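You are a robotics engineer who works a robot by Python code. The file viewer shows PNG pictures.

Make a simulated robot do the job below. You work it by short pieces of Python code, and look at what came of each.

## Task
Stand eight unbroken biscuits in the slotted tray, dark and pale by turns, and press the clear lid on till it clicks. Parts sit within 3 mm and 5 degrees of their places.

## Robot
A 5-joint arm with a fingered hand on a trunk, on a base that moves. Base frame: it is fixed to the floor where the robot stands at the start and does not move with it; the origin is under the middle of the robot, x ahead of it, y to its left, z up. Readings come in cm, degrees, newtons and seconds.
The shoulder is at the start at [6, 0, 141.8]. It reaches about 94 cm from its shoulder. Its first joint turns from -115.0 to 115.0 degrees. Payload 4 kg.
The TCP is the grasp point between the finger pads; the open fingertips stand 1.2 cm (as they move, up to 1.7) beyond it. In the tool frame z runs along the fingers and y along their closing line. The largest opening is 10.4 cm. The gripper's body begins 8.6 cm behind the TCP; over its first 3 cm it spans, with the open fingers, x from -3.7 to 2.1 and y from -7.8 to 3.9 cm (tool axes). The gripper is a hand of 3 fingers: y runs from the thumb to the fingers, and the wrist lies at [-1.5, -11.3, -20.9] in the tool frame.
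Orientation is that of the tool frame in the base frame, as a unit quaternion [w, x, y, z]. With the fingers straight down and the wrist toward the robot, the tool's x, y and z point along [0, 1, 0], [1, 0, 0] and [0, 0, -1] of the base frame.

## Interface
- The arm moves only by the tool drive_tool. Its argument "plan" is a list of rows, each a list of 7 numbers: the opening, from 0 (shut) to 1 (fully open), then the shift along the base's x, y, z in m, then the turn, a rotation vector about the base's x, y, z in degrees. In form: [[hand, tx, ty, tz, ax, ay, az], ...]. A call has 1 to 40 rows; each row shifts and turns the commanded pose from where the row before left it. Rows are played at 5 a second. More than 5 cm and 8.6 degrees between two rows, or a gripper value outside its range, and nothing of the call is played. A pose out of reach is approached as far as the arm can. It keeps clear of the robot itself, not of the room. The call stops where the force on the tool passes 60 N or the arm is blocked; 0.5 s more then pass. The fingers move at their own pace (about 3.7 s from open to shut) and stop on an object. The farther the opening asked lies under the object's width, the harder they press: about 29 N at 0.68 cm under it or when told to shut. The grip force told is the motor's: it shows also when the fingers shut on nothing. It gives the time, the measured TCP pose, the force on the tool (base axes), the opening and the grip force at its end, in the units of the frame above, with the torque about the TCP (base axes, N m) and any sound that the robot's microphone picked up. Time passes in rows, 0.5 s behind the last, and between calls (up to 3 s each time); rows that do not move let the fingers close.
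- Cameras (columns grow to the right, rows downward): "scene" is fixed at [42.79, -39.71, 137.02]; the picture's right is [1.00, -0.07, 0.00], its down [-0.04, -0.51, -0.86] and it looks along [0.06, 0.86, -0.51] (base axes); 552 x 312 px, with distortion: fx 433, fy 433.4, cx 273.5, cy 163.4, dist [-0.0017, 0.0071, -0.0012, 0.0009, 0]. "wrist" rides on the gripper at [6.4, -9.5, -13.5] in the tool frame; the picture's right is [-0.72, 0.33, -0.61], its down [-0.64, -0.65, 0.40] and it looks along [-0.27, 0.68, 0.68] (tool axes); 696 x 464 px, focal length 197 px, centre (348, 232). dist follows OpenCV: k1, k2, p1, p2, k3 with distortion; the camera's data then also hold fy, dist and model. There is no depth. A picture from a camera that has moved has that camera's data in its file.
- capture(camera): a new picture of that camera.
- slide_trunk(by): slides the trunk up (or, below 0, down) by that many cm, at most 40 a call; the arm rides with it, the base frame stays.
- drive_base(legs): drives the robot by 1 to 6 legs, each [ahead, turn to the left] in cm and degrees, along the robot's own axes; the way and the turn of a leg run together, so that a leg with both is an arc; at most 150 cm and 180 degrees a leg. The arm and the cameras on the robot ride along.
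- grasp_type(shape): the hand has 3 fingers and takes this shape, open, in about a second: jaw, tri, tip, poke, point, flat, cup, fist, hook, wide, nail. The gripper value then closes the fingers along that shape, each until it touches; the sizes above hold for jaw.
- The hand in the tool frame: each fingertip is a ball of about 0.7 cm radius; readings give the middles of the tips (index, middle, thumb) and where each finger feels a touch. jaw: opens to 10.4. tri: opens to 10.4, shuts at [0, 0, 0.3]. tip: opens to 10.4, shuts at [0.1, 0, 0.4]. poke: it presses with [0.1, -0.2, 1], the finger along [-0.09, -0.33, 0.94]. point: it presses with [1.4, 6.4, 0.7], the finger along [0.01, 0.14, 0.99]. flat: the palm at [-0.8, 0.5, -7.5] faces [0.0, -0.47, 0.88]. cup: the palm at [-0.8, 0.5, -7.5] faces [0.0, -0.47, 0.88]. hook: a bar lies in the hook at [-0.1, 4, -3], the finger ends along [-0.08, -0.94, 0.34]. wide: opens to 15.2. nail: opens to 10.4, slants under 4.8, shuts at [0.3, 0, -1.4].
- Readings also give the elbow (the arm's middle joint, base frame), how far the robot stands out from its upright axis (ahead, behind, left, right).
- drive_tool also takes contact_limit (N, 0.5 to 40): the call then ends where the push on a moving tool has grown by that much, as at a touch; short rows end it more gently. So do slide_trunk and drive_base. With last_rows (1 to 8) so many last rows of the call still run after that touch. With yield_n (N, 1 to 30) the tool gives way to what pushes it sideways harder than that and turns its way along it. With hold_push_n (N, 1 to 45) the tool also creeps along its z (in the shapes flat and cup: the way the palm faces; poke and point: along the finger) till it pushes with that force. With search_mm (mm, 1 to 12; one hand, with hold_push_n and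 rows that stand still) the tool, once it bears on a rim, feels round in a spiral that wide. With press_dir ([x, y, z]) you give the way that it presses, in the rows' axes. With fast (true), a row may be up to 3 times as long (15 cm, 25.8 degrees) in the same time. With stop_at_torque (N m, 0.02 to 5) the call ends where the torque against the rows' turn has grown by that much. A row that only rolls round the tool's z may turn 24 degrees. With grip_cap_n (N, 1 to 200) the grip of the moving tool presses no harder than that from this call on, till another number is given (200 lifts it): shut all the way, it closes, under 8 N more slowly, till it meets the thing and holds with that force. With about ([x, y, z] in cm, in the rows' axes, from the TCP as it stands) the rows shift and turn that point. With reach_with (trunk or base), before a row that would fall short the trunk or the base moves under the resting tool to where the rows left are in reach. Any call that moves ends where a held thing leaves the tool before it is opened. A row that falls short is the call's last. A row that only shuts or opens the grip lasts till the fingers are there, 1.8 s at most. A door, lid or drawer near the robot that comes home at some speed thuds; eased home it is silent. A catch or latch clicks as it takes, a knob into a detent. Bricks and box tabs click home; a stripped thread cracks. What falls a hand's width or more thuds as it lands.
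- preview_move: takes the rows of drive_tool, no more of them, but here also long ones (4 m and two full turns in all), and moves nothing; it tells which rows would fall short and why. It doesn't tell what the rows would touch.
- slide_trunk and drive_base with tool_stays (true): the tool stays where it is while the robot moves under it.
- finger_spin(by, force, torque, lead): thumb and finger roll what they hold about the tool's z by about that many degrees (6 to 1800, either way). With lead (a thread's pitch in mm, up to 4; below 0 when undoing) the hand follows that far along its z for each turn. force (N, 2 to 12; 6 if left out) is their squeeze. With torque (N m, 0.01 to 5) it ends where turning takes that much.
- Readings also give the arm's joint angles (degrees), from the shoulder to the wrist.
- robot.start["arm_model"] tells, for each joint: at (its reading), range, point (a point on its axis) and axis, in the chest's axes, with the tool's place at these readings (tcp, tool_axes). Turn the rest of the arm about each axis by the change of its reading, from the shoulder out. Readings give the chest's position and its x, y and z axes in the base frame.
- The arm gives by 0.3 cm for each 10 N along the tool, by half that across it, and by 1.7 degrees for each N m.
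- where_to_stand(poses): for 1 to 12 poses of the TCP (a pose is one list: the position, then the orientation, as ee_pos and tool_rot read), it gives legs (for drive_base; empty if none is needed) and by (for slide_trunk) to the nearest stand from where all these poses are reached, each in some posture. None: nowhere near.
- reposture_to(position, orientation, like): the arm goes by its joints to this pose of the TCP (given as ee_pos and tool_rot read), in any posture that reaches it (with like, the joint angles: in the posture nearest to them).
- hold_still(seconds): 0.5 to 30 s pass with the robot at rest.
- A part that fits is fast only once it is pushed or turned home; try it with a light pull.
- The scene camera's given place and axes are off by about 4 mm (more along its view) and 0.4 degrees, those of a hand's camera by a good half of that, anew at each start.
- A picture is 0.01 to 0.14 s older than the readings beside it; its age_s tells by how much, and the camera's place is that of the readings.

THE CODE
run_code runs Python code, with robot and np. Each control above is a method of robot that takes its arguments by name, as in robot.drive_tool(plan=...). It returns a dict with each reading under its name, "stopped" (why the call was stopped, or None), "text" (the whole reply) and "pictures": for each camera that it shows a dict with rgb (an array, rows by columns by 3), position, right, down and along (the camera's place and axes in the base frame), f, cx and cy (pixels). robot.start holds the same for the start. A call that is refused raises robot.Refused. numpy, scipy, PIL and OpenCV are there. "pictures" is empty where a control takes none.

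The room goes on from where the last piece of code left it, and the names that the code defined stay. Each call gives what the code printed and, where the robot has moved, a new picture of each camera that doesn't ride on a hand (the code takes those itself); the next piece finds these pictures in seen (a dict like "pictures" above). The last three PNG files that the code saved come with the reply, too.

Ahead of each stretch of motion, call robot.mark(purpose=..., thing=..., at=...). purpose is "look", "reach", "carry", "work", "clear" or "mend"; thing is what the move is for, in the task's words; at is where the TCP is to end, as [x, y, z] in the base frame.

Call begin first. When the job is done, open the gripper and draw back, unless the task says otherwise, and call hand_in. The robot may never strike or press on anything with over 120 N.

Request:
begin()

```text
The code runs in /workdir/runs/start0.
time: 0.0
ee_pos: [34.49, 2.9, 95.56]
tool_rot: [0.152, 0.684, 0.687, 0.191]
force: [0.1, -0.3, 0.1]
moment: [0.01, 0.03, 0.02]
opening: 10.36
finger_force: 0.0
shape: jaw
fingertips: [[0.63, 5.8, 0.34], [-1.04, 5.94, 0.36], [-0.01, -5.93, 0.2]]
joint angles: [-2.3, 96.5, 0.0, 133.4, 0.0, -115.2, 3.3]
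elbow: [39.34, 1.44, 134.34]
trunk travel left (down, up): [-93.1, 5.9]
robot x, y, heading: [0.04, -0.35, 0.1]
stands out: [46.5, 28.6, 32.6, 32.6]
chest position: [0.04, -0.02, 141.78]
chest axes: [[1.0, 0.0, 0.0], [0.0, 1.0, -0.0001], [0.0, 0.0001, 1.0]]
at 0 s; pictures: scene
```

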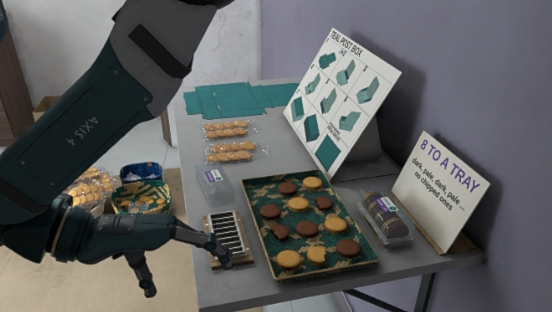

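```python
from PIL import Image
import cv2, json
print(robot.start.keys())
for k,v in robot.start.items():
    if k not in('pictures',): print(k, v)
s=robot.capture(camera='scene'); w=robot.capture(camera='wrist')
print(s.keys())
S=s['pictures']['scene'];W=w['pictures']['wrist']
for P in (S,W):
    print({k:v for k,v in P.items() if k!='rgb'})
Image.fromarray(S['rgb']).resize((1656,936),Image.LANCZOS).save('s.png')
Image.fromarray(W['rgb']).resize((1392,928),Image.LANCZOS).save('w.png')
```

```text
dict_keys(['stopped', 'text', 'time', 'ee_pos', 'tool_rot', 'force', 'moment', 'opening', 'finger_force', 'shape', 'fingertips', 'joint angles', 'elbow', 'trunk travel left (down, up)', 'robot x, y, heading', 'stands out', 'chest position', 'chest axes', 'pictures', 'arm_model'])
stopped None
text time: 0.0
ee_pos: [34.49, 2.9, 95.56]
tool_rot: [0.152, 0.684, 0.687, 0.191]
force: [0.1, -0.3, 0.1]
moment: [0.01, 0.03, 0.02]
opening: 10.36
finger_force: 0.0
shape: jaw
fingertips: [[0.63, 5.8, 0.34], [-1.04, 5.94, 0.36], [-0.01, -5.93, 0.2]]
joint angles: [-2.3, 96.5, 0.0, 133.4, 0.0, -115.2, 3.3]
elbow: [39.34, 1.44, 134.34]
trunk travel left (down, up): [-93.1, 5.9]
robot x, y, heading: [0.04, -0.35, 0.1]
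stands out: [46.5, 28.6, 32.6, 32.6]
chest position: [0.04, -0.02, 141.78]
chest axes: [[1.0, 0.0, 0.0], [0.0, 1.0, -0.0001], [0.0, 0.0001, 1.0]]
time 0.0
ee_pos [34.49, 2.9, 95.56]
tool_rot [0.152, 0.684, 0.687, 0.191]
force [0.1, -0.3, 0.1]
moment [0.01, 0.03, 0.02]
opening 10.36
finger_force 0.0
shape jaw
fingertips [[0.63, 5.8, 0.34], [-1.04, 5.94, 0.36], [-0.01, -5.93, 0.2]]
joint angles [-2.3, 96.5, 0.0, 133.4, 0.0, -115.2, 3.3]
elbow [39.34, 1.44, 134.34]
trunk travel left (down, up) [-93.1, 5.9]
robot x, y, heading [0.04, -0.35, 0.1]
stands out [46.5, 28.6, 32.6, 32.6]
chest position [0.04, -0.02, 141.78]
chest axes [[1.0, 0.0, 0.0], [0.0, 1.0, -0.0001], [0.0, 0.0001, 1.0]]
arm_model {'at': [-2.34, 96.5, 0.0, 133.44, 0.0, -115.17, 3.31], 'range': [[-112.0, 112.0], [-18.0, 155.0], [0.0, 0.0], [2.0, 147.0], [0.0, 0.0], [-115.0, 115.0], [-172.0, 172.0]], 'point': [[6.0, -0.01, -9.99], [6.0, -0.01, 0.01], [16.1, 0.4, -1.15], [39.26, 1.35, -7.55], [32.99, 1.09, -17.71], [14.55, 0.34, -33.23], [20.9, 0.6, -36.17]], 'axis': [[0.0, 0.0001, -1.0], [-0.0408, 0.9992, 0.0001], [0.0, 0.0, 0.0], [-0.0408, 0.9992, 0.0001], [0.0, 0.0, 0.0], [-0.0408, 0.9992, 0.0001], [0.9072, 0.0371, -0.419]], 'slides': [False, False, False, False, False, False, False], 'tcp': [34.39, 2.86, -46.22], 'tool_axes': [[-0.0166, 0.9985, 0.0524], [0.8817, -0.0101, 0.4717], [0.4716, 0.0541, -0.8802]]}
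dict_keys(['stopped', 'text', 'taken', 'pictures'])
{'position': array([ 42.79, -39.71, 137.02]), 'right': array([ 0.9974, -0.0726,  0.    ]), 'down': array([-0.0368, -0.5059, -0.8618]), 'along': array([ 0.0626,  0.8596, -0.5072]), 'f': 433.0, 'cx': 273.5, 'cy': 163.4, 'fy': 433.4, 'dist': array([-0.0017,  0.0071, -0.0012,  0.0009,  0.    ]), 'model': 'radial', 'age_s': 0.072}
{'position': array([ 19.79,   8.64, 103.36]), 'right': array([ 0.0112, -0.7537,  0.6571]), 'down': array([-0.3741, -0.6125, -0.6963]), 'along': array([ 0.9274, -0.2379, -0.2888]), 'f': 197.0, 'cx': 348.0, 'cy': 232.0, 'age_s': 0.019}
at 0 s; pictures: s.png, w.png
```

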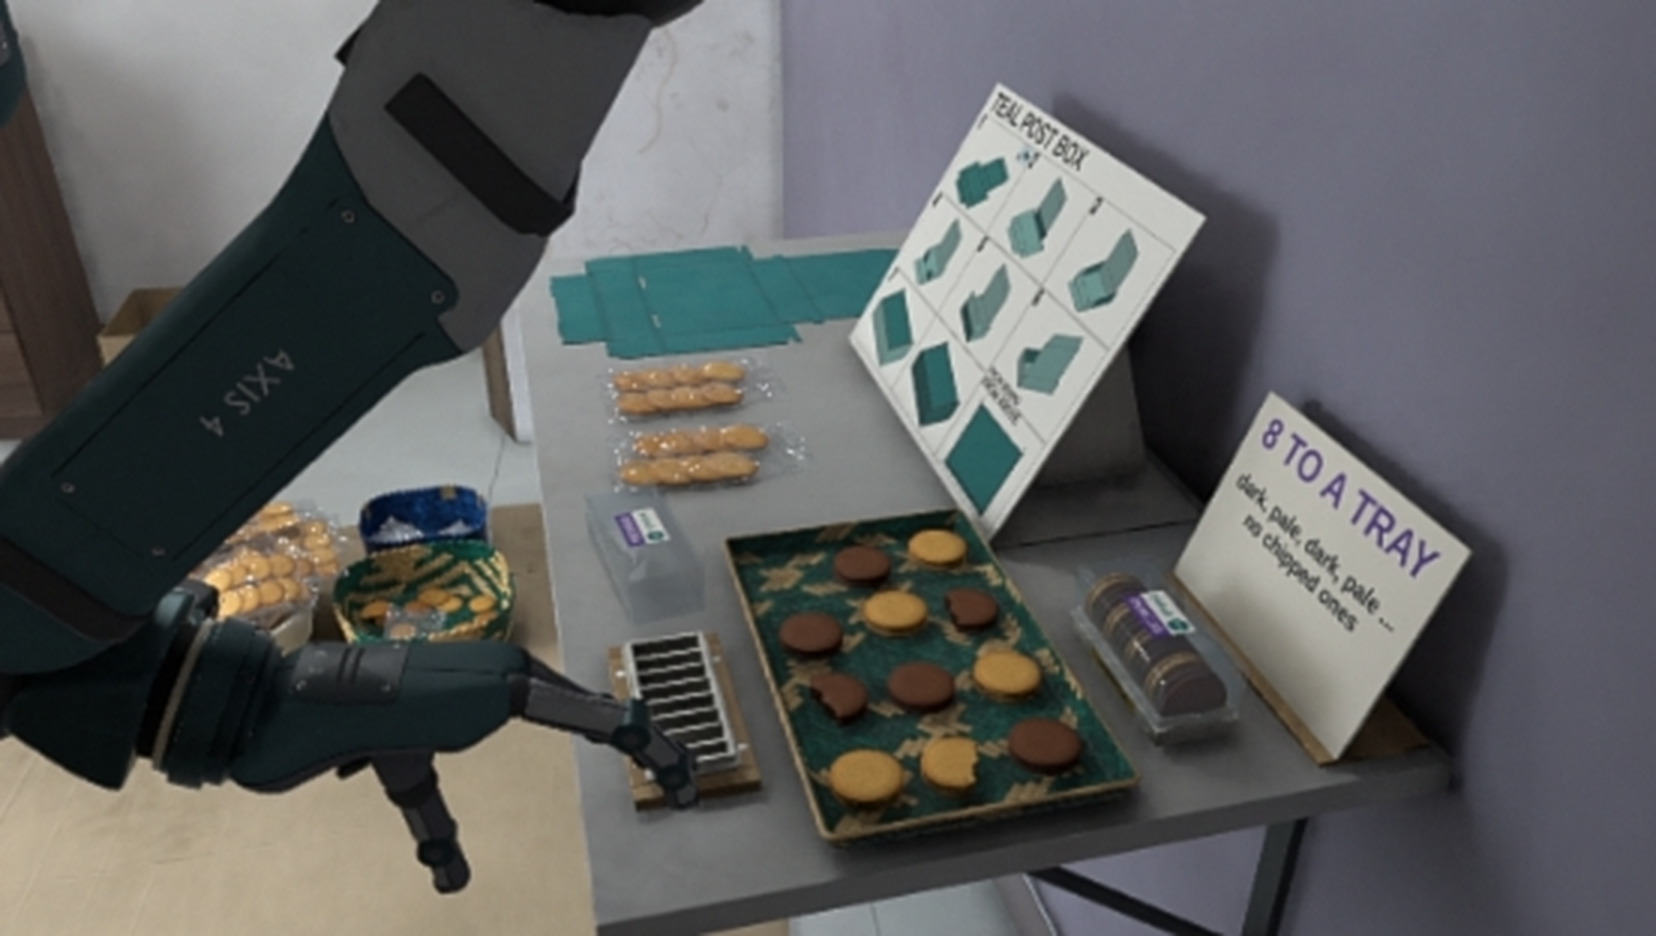

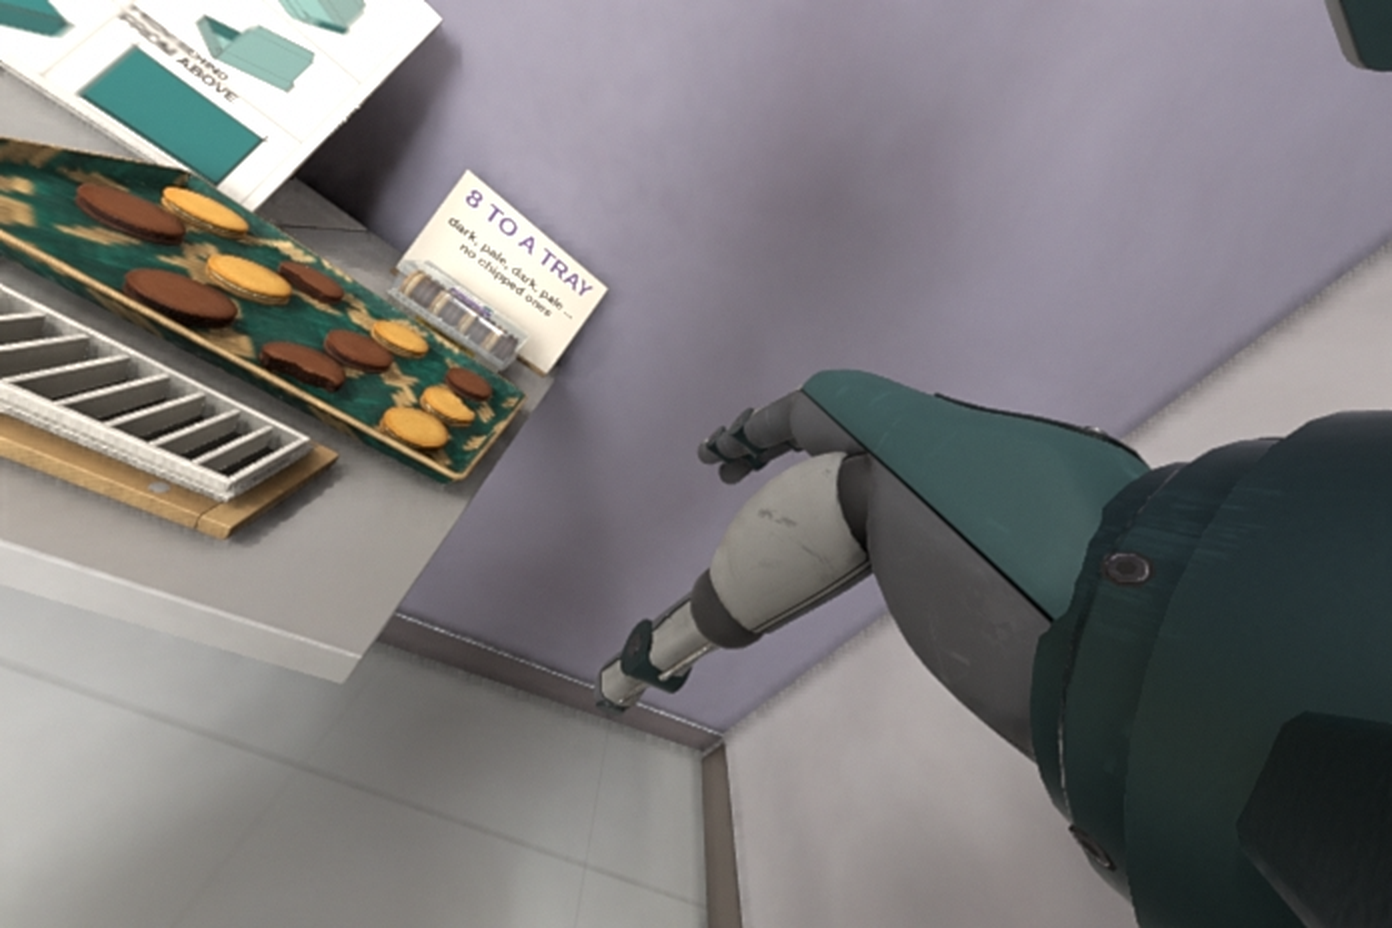

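```python
from scipy.spatial.transform import Rotation as Rot
from scipy.optimize import least_squares
np.set_printoptions(precision=3,suppress=True,linewidth=150)
def cap(cam,n=6):
    Ps=[robot.capture(camera=cam)['pictures'][cam] for i in range(n)]
    P=dict(Ps[-1]); P['rgb']=np.mean([p['rgb'].astype(float) for p in Ps],0).round().astype(np.uint8)
    return P
def Rc(P): return np.array([P['right'],P['down'],P['along']]).T
def ray(P,uv):
    uv=np.array(uv,float)
    x=(uv[0]-P['cx'])/P['f']; y=(uv[1]-P['cy'])/P.get('fy',P['f'])
    if 'dist' in P:
        K=np.array([[P['f'],0,P['cx']],[0,P['fy'],P['cy']],[0,0,1]])
        x,y=cv2.undistortPoints(uv.reshape(1,1,2),K,np.array(P['dist']))[0,0]
    d=Rc(P)@np.array([x,y,1]); return d/np.linalg.norm(d)
def proj(P,X):
    X=np.array(X,float); one=X.ndim==1
    c=(np.atleast_2d(X)-P['position'])@Rc(P)
    x=c[:,0]/c[:,2]; y=c[:,1]/c[:,2]
    if 'dist' in P:
        k1,k2,p1,p2,k3=P['dist']; r=x*x+y*y; g=1+k1*r+k2*r*r
        x,y=x*g+2*p1*x*y+p2*(r+2*x*x), y*g+p1*(r+2*y*y)+2*p2*x*y
    o=np.stack([x*P['f']+P['cx'],y*P.get('fy',P['f'])+P['cy']],1)
    return o[0] if one else o
def onz(P,uv,z):
    d=ray(P,uv); return P['position']+d*(z-P['position'][2])/d[2]
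def tri(*obs):
    A=np.zeros((3,3));b=np.zeros(3)
    for P,uv in obs:
        d=ray(P,uv); M=np.eye(3)-np.outer(d,d); A+=M; b+=M@P['position']
    X=np.linalg.solve(A,b)
    return X,[np.round(proj(P,X)-uv,1) for P,uv in obs]
def crop(P,box,k,name,pts=None,grid=True,gamma=1.0,lines=None):
    x0,y0,x1,y1=box
    im=P['rgb'][y0:y1,x0:x1]
    if gamma!=1: im=((im/255.)**gamma*255).astype(np.uint8)
    im=cv2.resize(im,None,fx=k,fy=k,interpolation=cv2.INTER_CUBIC)
    f=lambda u,v:(int(round((u-x0+.5)*k-.5)),int(round((v-y0+.5)*k-.5)))
    if grid:
        st=10 if k>=5 else (20 if k>=3 else 50)
        for u in range((x0//st+1)*st,x1,st):
            a=f(u,0)[0]; cv2.line(im,(a,0),(a,8),(255,255,0),1); cv2.putText(im,str(u),(a-12,20),0,.4,(255,0,0),1)
        for v in range((y0//st+1)*st,y1,st):
            a=f(0,v)[1]; cv2.line(im,(0,a),(8,a),(255,255,0),1); cv2.putText(im,str(v),(10,a+4),0,.4,(255,0,0),1)
    if pts is not None:
        for p in pts: cv2.circle(im,f(*p),1,(255,0,0),-1)
    if lines is not None:
        for L in lines:
            for a,b in zip(L[:-1],L[1:]): cv2.line(im,f(*a),f(*b),(255,0,0),1)
    Image.fromarray(im).save(name)
S0=cap('scene',10);W0=cap('wrist',10)
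crop(S0,(185,155,425,295),6,'s.png')
crop(W0,(0,60,310,290),5,'w.png')
sb={'P1':(937,547),'D1':(861,563),'P2':(895,608),'D2':(811,632),'D3':(921,684),'P3':(1006,672),'D4':(1045,743),'P4':(867,773)}
wb={'P1':(206,208),'D1':(131,211),'P2':(249,276),'D2':(181,294),'D3':(359,348),'P3':(400,336),'D4':(469,381),'P4':(415,426)}
for k in sb:
    print(k,tri((S0,(np.array(sb[k])+.5)/3-.5),(W0,(np.array(wb[k])+.5)/2-.5)))
print('table corner',tri((S0,(np.array((598,922))+.5)/3-.5),(W0,(np.array((360,655))+.5)/2-.5)))
```

```text
P1 (array([58.015, 44.912, 81.714]), [array([-0. , -0.3]), array([0.2, 0.5])])
D1 (array([51.873, 43.138, 81.559]), [array([0. , 0.1]), array([-0. , -0.3])])
P2 (array([53.746, 36.962, 81.612]), [array([0. , 0.2]), array([-0.1, -0.4])])
D2 (array([47.461, 34.724, 81.533]), [array([ 0. , -0.1]), array([0.1, 0.1])])
D3 (array([54.479, 28.467, 81.522]), [array([ 0. , -0.4]), array([0.1, 0.4])])
P3 (array([60.416, 29.248, 81.593]), [array([ 0. , -0.4]), array([0.1, 0.4])])
D4 (array([61.561, 22.214, 81.486]), [array([ 0.1, -0.8]), array([0.1, 0.7])])
P4 (array([49.946, 20.004, 81.574]), [array([ 0. , -0.1]), array([0. , 0.1])])
table corner (array([34.113, 10.748, 80.233]), [array([ 0.2, -0.3]), array([-0.1,  0.5])])
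at 0 s; pictures: s.png, w.png
```

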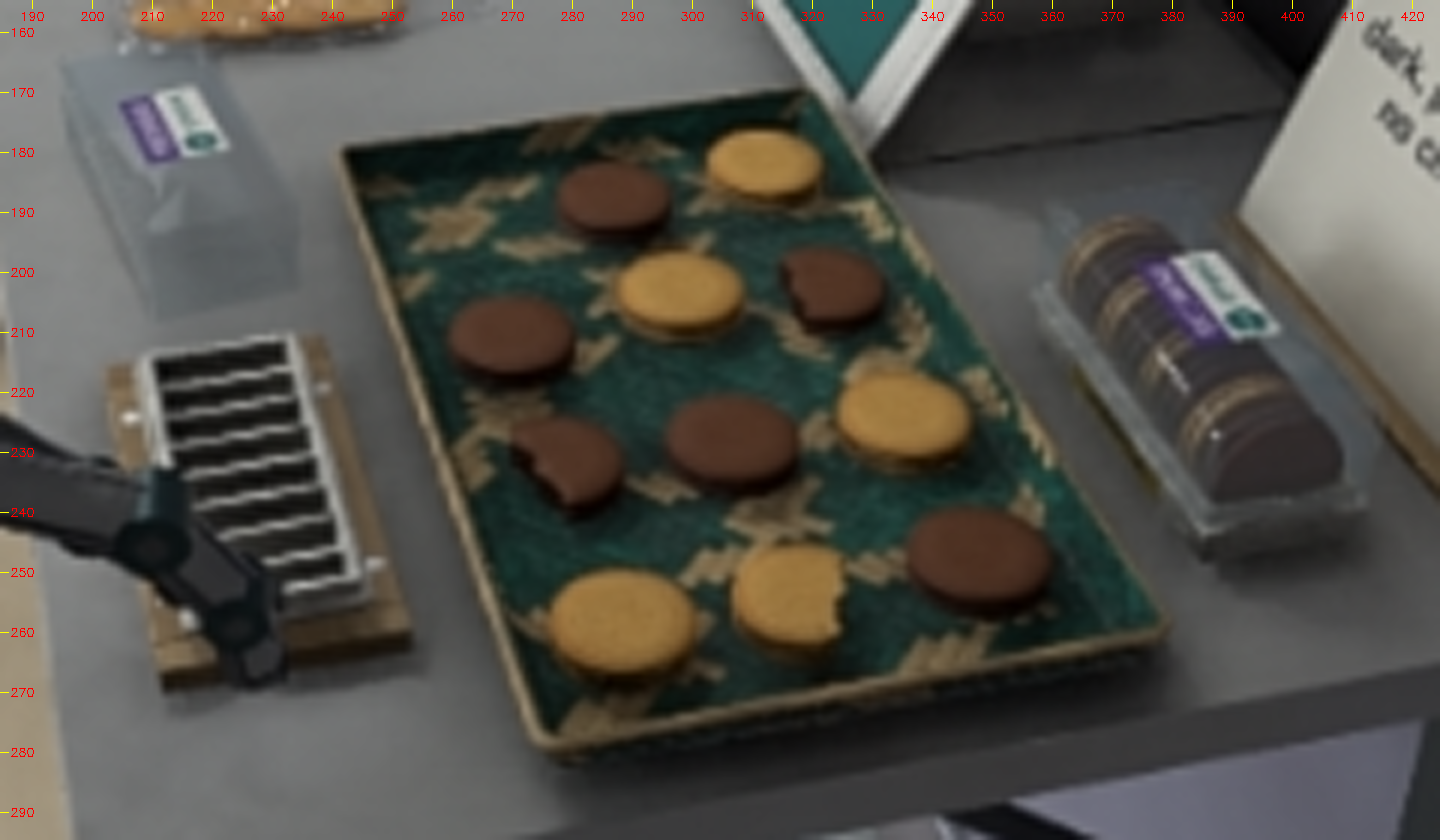

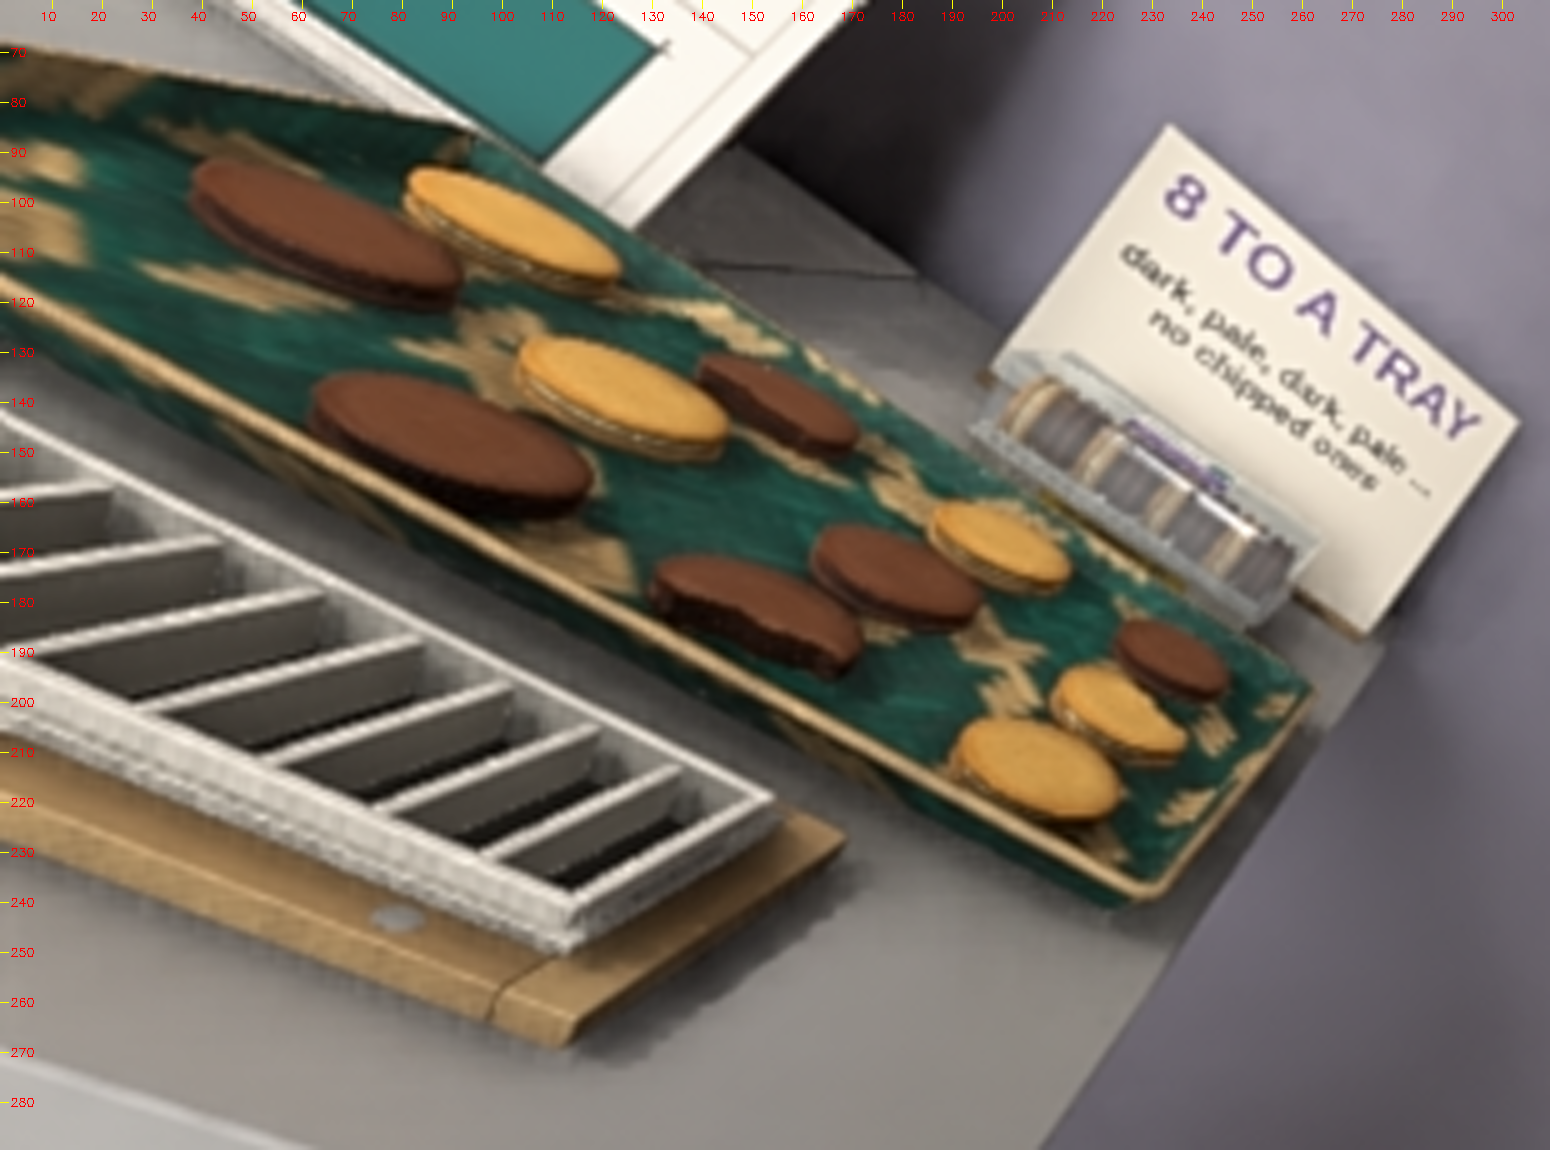

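```python
crop(S0,(185,155,265,275),9,'s.png',gamma=0.8)
crop(W0,(0,130,180,280),8,'w.png')
crop(W0,(30,80,180,170),10,'w2.png',gamma=0.7)
def c2(x,y,box,k): return np.array([(x+.5)/k-.5+box[0],(y+.5)/k-.5+box[1]])
s_=lambda x,y:c2(x,y,(185,155),6); w_=lambda x,y:c2(x,y,(0,60),5)
print('tray rim corner +x,-y',tri((S0,s_(362,577)),(W0,w_(774,796))))
print('board corner top',tri((S0,s_(411,630)),(W0,w_(846,836))))
print('board corner top -x',tri((S0,s_(162,675)),(W0,w_(575,1022))))
print('bake corner -x-y',tri((S0,s_(545,745)),(W0,w_(1150,892))))
print('bake corner +x-y',tri((S0,s_(1166,629)),(W0,w_(1312,690))))
print('bake corner +x+y',tri((S0,s_(806,89)),(W0,w_(474,128))))
```

```text
tray rim corner +x,-y (array([41.937, 21.42 , 82.445]), [array([ 0.1, -0.2]), array([0. , 0.2])])
board corner top (array([43.403, 20.415, 81.166]), [array([ 0.1, -0.5]), array([0.1, 0.6])])
board corner top -x (array([35.835, 19.063, 81.087]), [array([ 0.2, -0.4]), array([0. , 0.7])])
bake corner -x-y (array([47.103, 14.473, 82.072]), [array([ 0.2, -0.7]), array([0. , 0.8])])
bake corner +x-y (array([66.261, 17.925, 81.95 ]), [array([ 0.1, -0.4]), array([0. , 0.2])])
bake corner +x+y (array([60.308, 49.072, 82.441]), [array([0. , 0.1]), array([ 0. , -0.1])])
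at 0 s; pictures: s.png, w.png, w2.png
```

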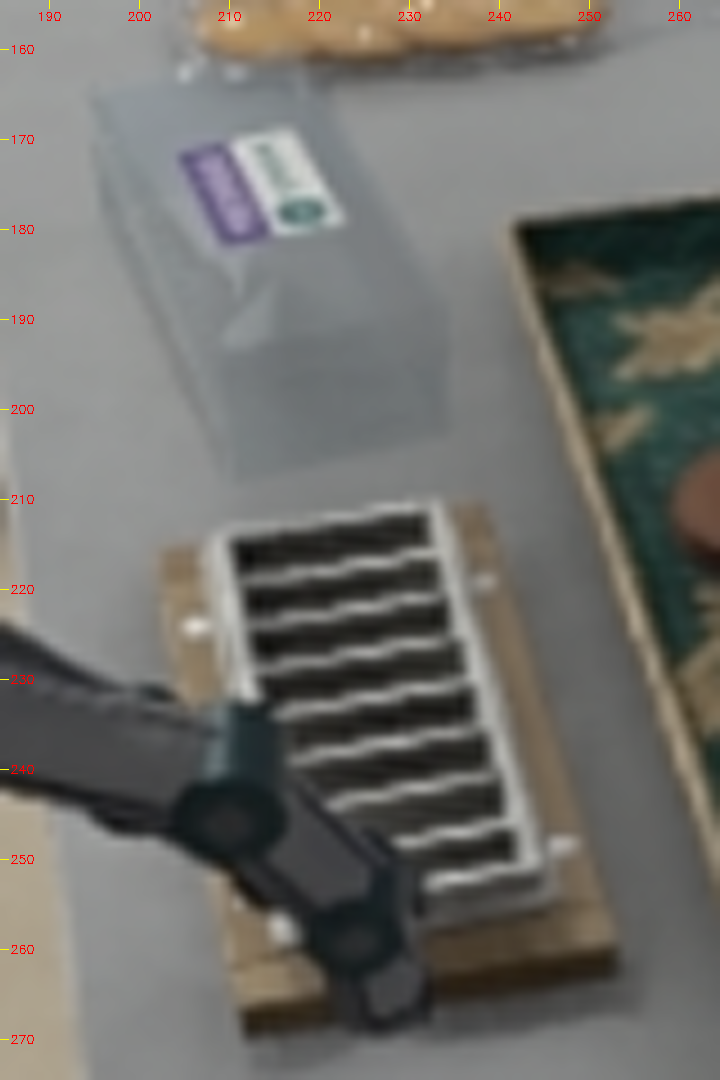

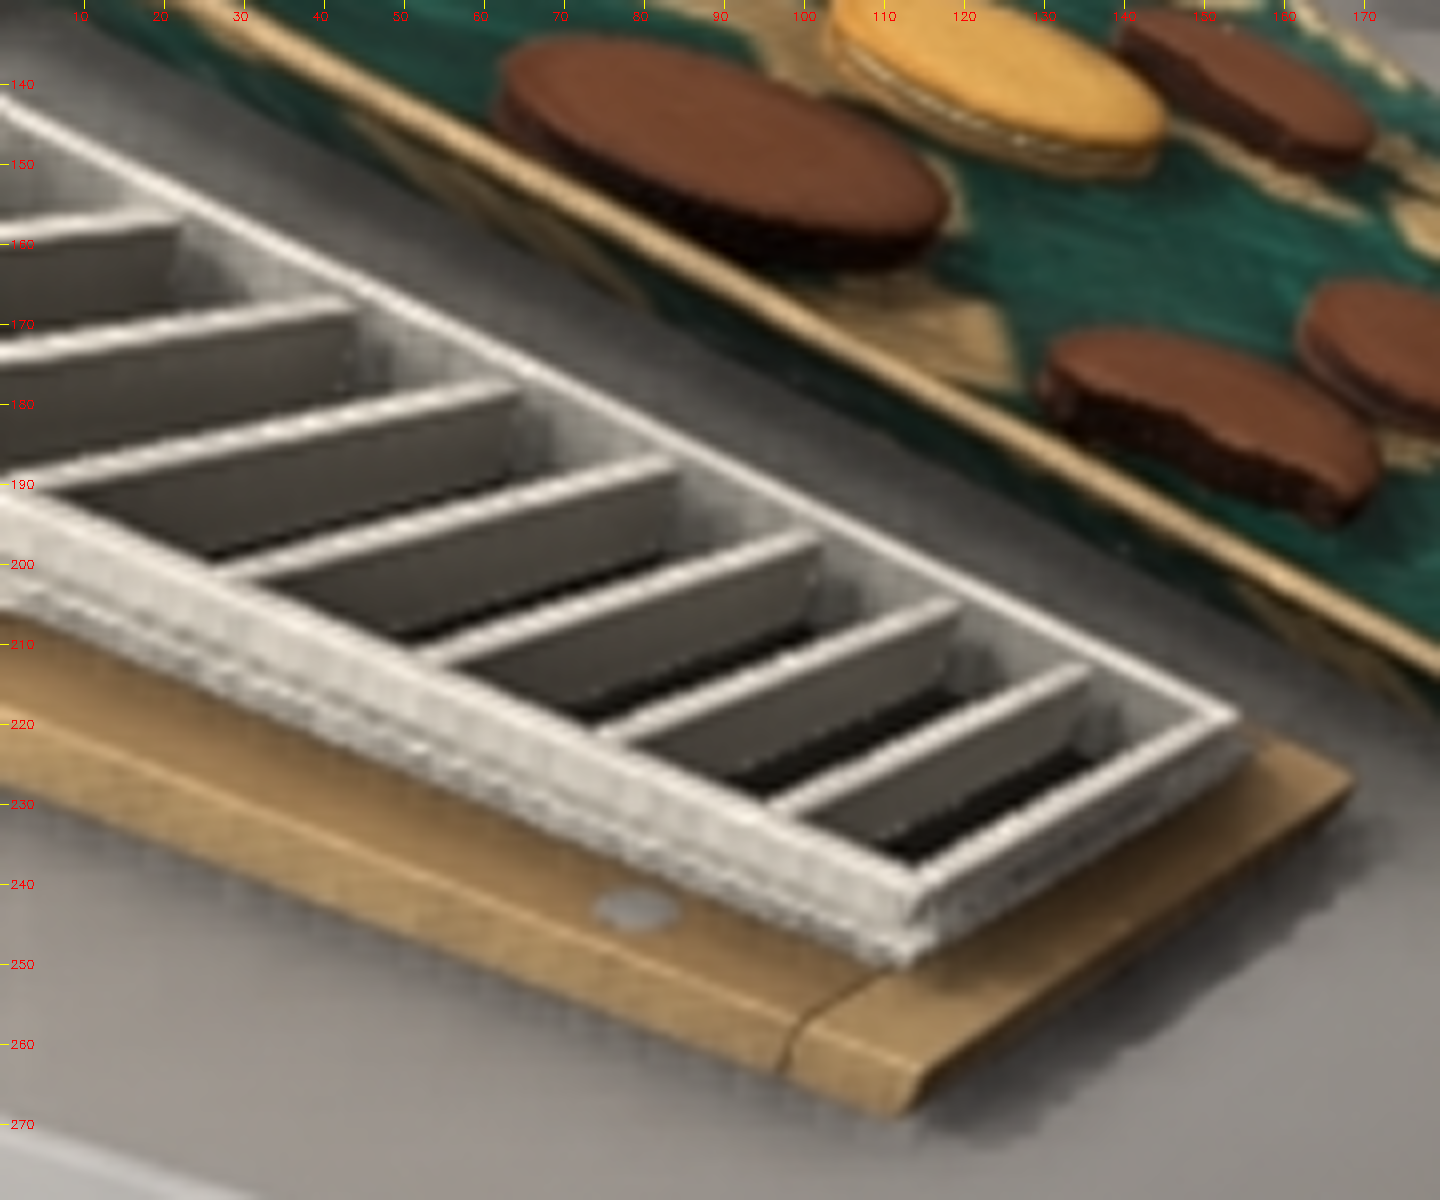

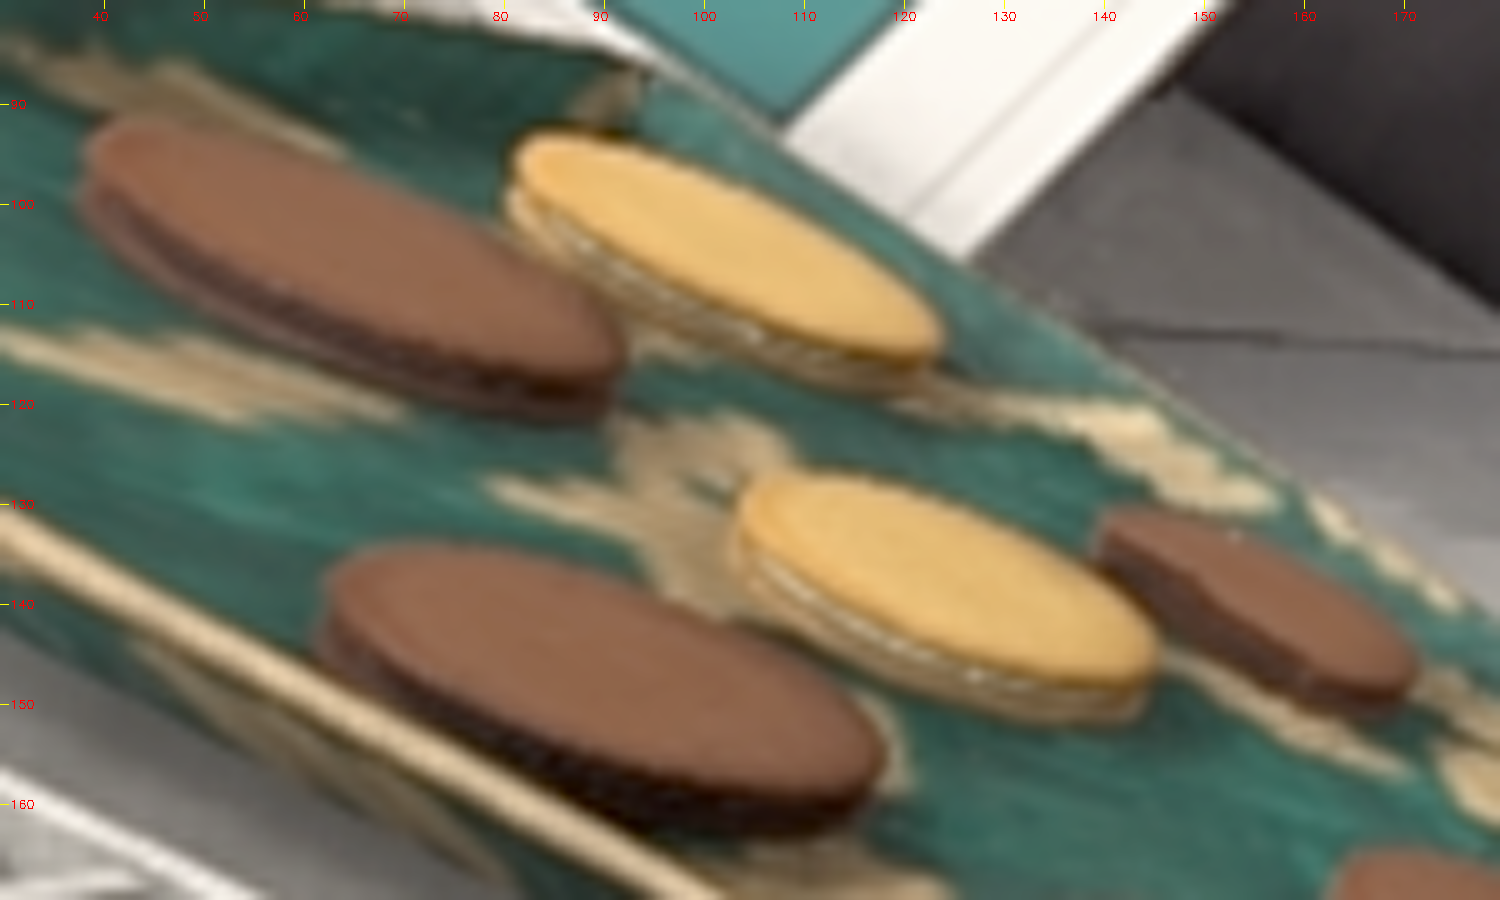

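```python
s_=lambda x,y:c2(x,y,(185,155),9); w_=lambda x,y:c2(x,y,(0,130),8); w2=lambda x,y:c2(x,y,(30,80),10)
zr=82.45
print('rim S',[onz(S0,s_(*p),zr) for p in[(211,531),(441,501),(545,868)]])
print('rim W',[onz(W0,w_(*p),zr) for p in[(1240,715),(915,893),(0,95),(0,490)]])
for z in (82.45,82.2):
  print(z,'div far',np.array([onz(W0,w_(*p),z) for p in[(1088,668),(960,603),(820,536),(672,462),(517,386),(352,304),(178,214)]]))
print('div near',np.array([onz(W0,w_(*p),82.3) for p in[(780,808),(605,738),(425,660),(230,575),(20,484)]]))
print('lid bottom',[onz(S0,s_(*p),80.3) for p in[(232,484),(451,432),(100,195)]])
for z in (83.5,84,84.5): print('lid top',z,[onz(S0,s_(*p),z) for p in[(222,350),(449,305),(88,92),(310,62)]])
# biscuit fit by silhouette
def circ(c,r,z,n=90):
    t=np.linspace(0,2*np.pi,n); return np.stack([c[0]+r*np.cos(t),c[1]+r*np.sin(t),np.full(n,z)],1)
B0={k:tri((S0,(np.array(sb[k])+.5)/3-.5),(W0,(np.array(wb[k])+.5)/2-.5))[0] for k in sb}
L=[];Ls=[]
for k,c in B0.items():
    for z in (c[2],c[2]-1.0):
        L.append(proj(W0,circ(c,2.25,z)));Ls.append(proj(S0,circ(c,2.25,z)))
crop(W0,(30,80,180,170),10,'w2.png',gamma=0.7,pts=np.vstack(L))
crop(S0,(250,165,370,275),10,'s.png',gamma=0.7,pts=np.vstack(Ls))
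crop(S0,(345,175,425,255),12,'s2.png',gamma=0.7)
```

```text
rim S [array([34.46 , 33.285, 82.45 ]), array([39.75 , 34.061, 82.45 ]), array([41.964, 21.303, 82.45 ])]
rim W [array([41.957, 21.423, 82.45 ]), array([36.804, 20.576, 82.45 ]), array([39.75 , 34.095, 82.45 ]), array([35.58 , 28.233, 82.45 ])]
82.45 div far [[41.168 22.882 82.45 ]
 [40.934 24.408 82.45 ]
 [40.633 25.923 82.45 ]
 [40.377 27.483 82.45 ]
 [40.104 28.999 82.45 ]
 [39.844 30.534 82.45 ]
 [39.631 32.115 82.45 ]]
82.2 div far [[41.424 23.052 82.2  ]
 [41.187 24.596 82.2  ]
 [40.882 26.129 82.2  ]
 [40.623 27.708 82.2  ]
 [40.347 29.242 82.2  ]
 [40.084 30.796 82.2  ]
 [39.868 32.396 82.2  ]]
div near [[37.    22.294 82.3  ]
 [36.657 23.809 82.3  ]
 [36.389 25.335 82.3  ]
 [36.124 26.882 82.3  ]
 [35.854 28.424 82.3  ]]
lid bottom [array([34.535, 38.026, 80.3  ]), array([39.86 , 39.817, 80.3  ]), array([30.239, 51.604, 80.3  ])]
lid top 83.5 [array([34.473, 39.134, 83.5  ]), array([39.953, 40.701, 83.5  ]), array([30.199, 51.725, 83.5  ]), array([36.11 , 52.907, 83.5  ])]
lid top 84 [array([34.551, 38.397, 84.   ]), array([39.979, 39.949, 84.   ]), array([30.317, 50.87 , 84.   ]), array([36.173, 52.042, 84.   ])]
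lid top 84.5 [array([34.629, 37.66 , 84.5  ]), array([40.006, 39.198, 84.5  ]), array([30.434, 50.016, 84.5  ]), array([36.235, 51.177, 84.5  ])]
at 0 s; pictures: w2.png, s.png, s2.png
```

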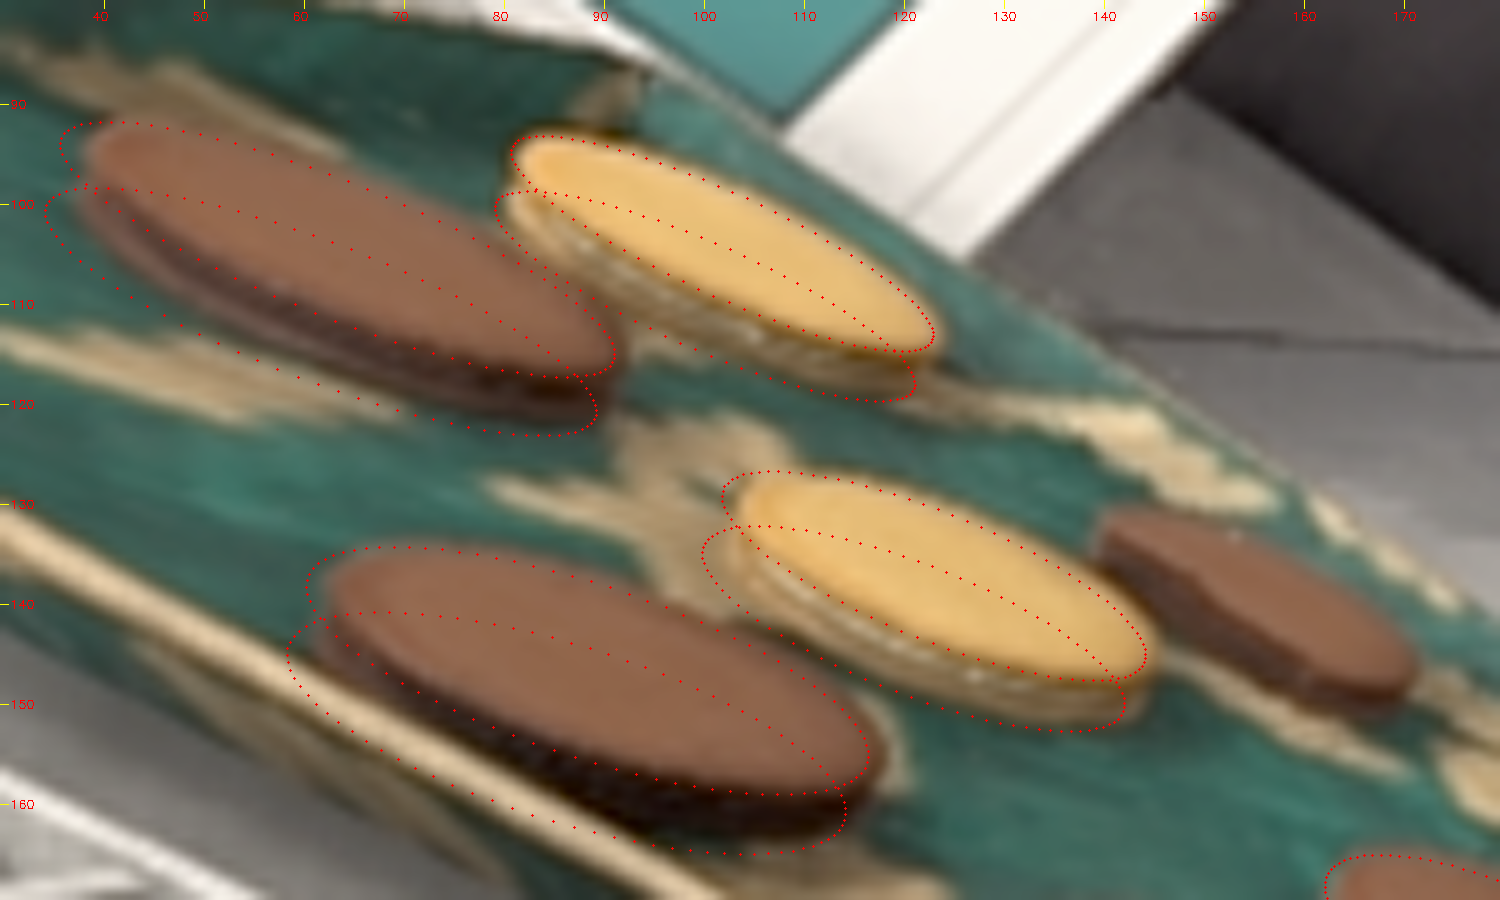

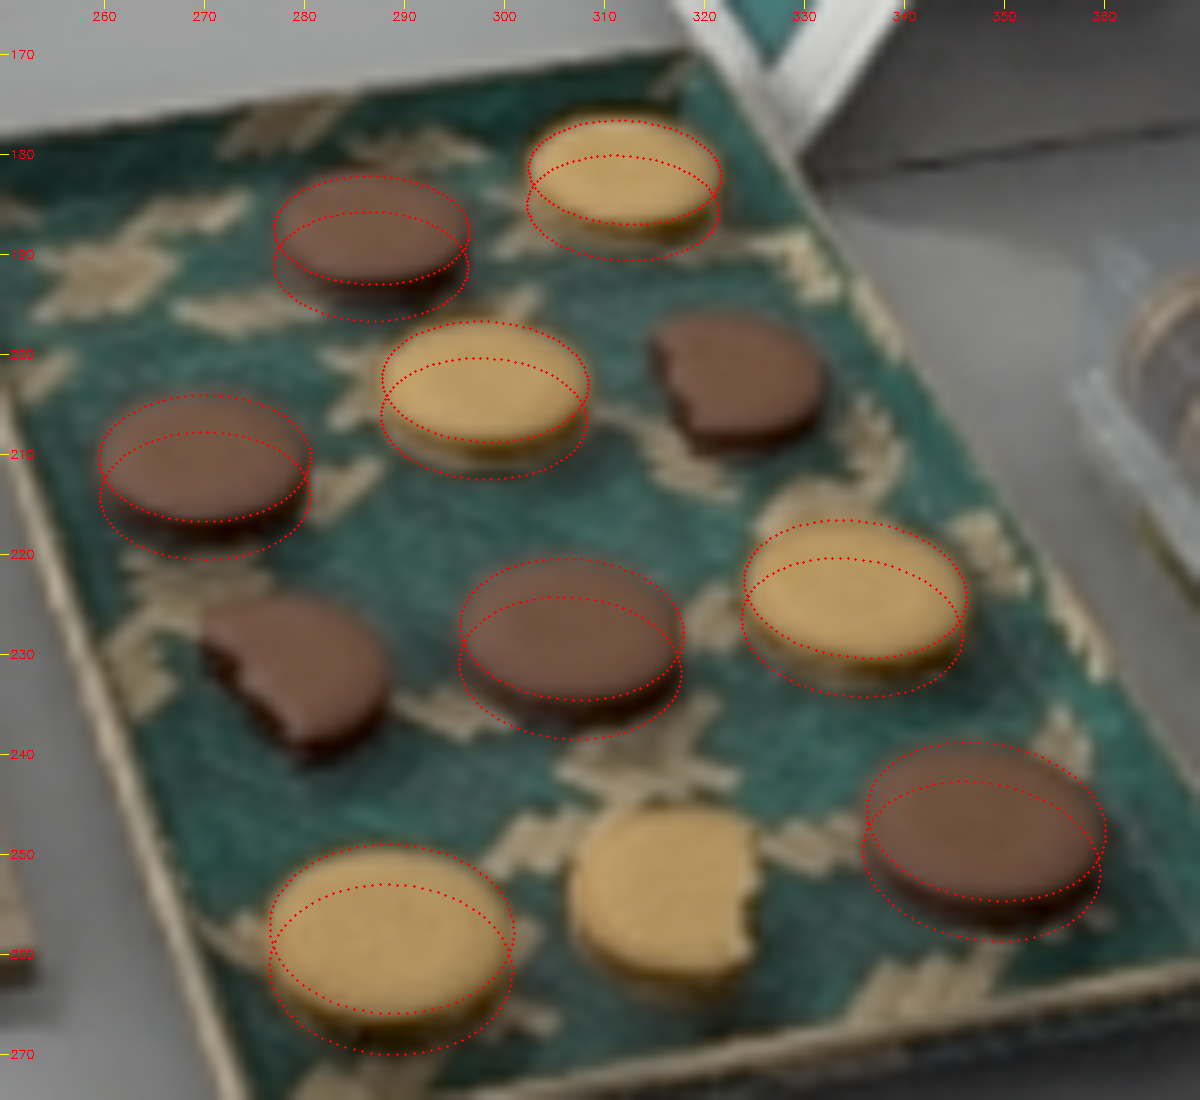

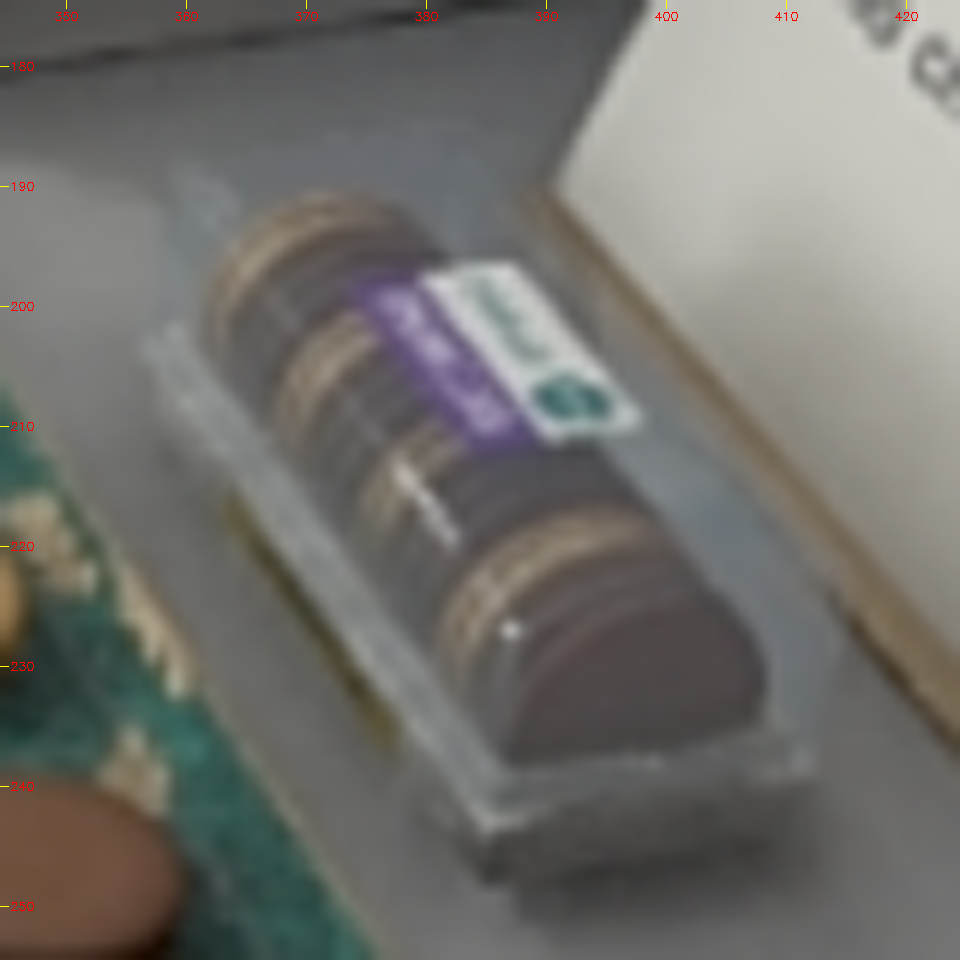

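```python
h=lambda p:(np.array(p)+.5)/2-.5
print('floor',[onz(W0,h(p),0) for p in[(702,755),(707,925),(382,643)]])
print('table edge',[onz(S0,(np.array(p)+.5)/3-.5,80.25) for p in[(598,922),(1450,757),(540,480),(990,545),(1322,762),(1170,575)]])
print('floor S',[onz(S0,(np.array(p)+.5)/3-.5,0) for p in[(420,650),(250,650),(790,920)]])
print('sign top',tri((S0,(np.array((1471,551))+.5)/3-.5),(W0,h((607,289)))),tri((S0,(np.array((1271,391))+.5)/3-.5),(W0,h((467,170)))),tri((S0,(np.array((1206,217))+.5)/3-.5),(W0,h((441,20)))))
AM=robot.start['arm_model']
def q2R(q): return Rot.from_quat([q[1],q[2],q[3],q[0]]).as_matrix()
def R2q(R): q=Rot.from_matrix(R).as_quat(); return [q[3],q[0],q[1],q[2]]
def fk(q):
    R=np.eye(3);t=np.zeros(3)
    for i in range(7):
        a=np.array(AM['axis'][i])
        if np.linalg.norm(a)<.5: continue
        Ri=Rot.from_rotvec(a/np.linalg.norm(a)*np.radians(q[i]-AM['at'][i])).as_matrix(); p=np.array(AM['point'][i])
        t=t+R@(p-Ri@p); R=R@Ri
    return R@np.array(AM['tcp'])+t, R@np.array(AM['tool_axes']).T
R0=np.array(AM['tool_axes']).T
A_T=R0.T@np.array(AM['axis'][6]); A_T/=np.linalg.norm(A_T); W_T=R0.T@(np.array(AM['point'][5])-AM['tcp']); W7=R0.T@(np.array(AM['point'][6])-AM['tcp'])
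print(A_T,W_T,W7, W_T-A_T*(W_T@A_T))
print(q2R(robot.start['tool_rot']),R0)
Rs=q2R(robot.start['tool_rot']); print(Rs.T@(W0['position']-robot.start['ee_pos']),Rs.T@Rc(W0))
```

```text
floor [array([104.735, -82.6  ,   0.   ]), array([ 66.507, -84.123,   0.   ]), array([88.373, 16.536,  0.   ])]
table edge [array([34.091, 10.689, 80.25 ]), array([87.402, 20.164, 80.25 ]), array([25.371, 60.204, 80.25 ]), array([62.703, 47.006, 80.25 ]), array([79.074, 20.309, 80.25 ]), array([75.843, 41.74 , 80.25 ])]
floor S [array([-13.25 , 143.712,   0.   ]), array([-42.492, 145.789,   0.   ]), array([47.313, 80.439,  0.   ])]
sign top (array([85.136, 20.937, 95.639]), [array([-0. , -0.5]), array([-0. ,  0.3])]) (array([81.349, 42.412, 95.589]), [array([-0. , -0.2]), array([0. , 0.2])]) (array([ 77.058,  48.864, 106.421]), [array([0.1, 0.2]), array([-0. , -0.3])])
[0.    0.602 0.799] [ -1.506 -11.34  -20.927] [ -1.506  -7.131 -15.33 ] [-1.506  2.826 -2.129]
[[-0.018  0.882  0.47 ]
 [ 0.998 -0.009  0.055]
 [ 0.052  0.471 -0.881]] [[-0.017  0.882  0.472]
 [ 0.999 -0.01   0.054]
 [ 0.052  0.472 -0.88 ]]
[  6.398  -9.352 -13.472] [[-0.718 -0.642 -0.269]
 [ 0.326 -0.652  0.685]
 [-0.615  0.404  0.678]]
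at 0 s; pictures: none, as the robot has not moved
```

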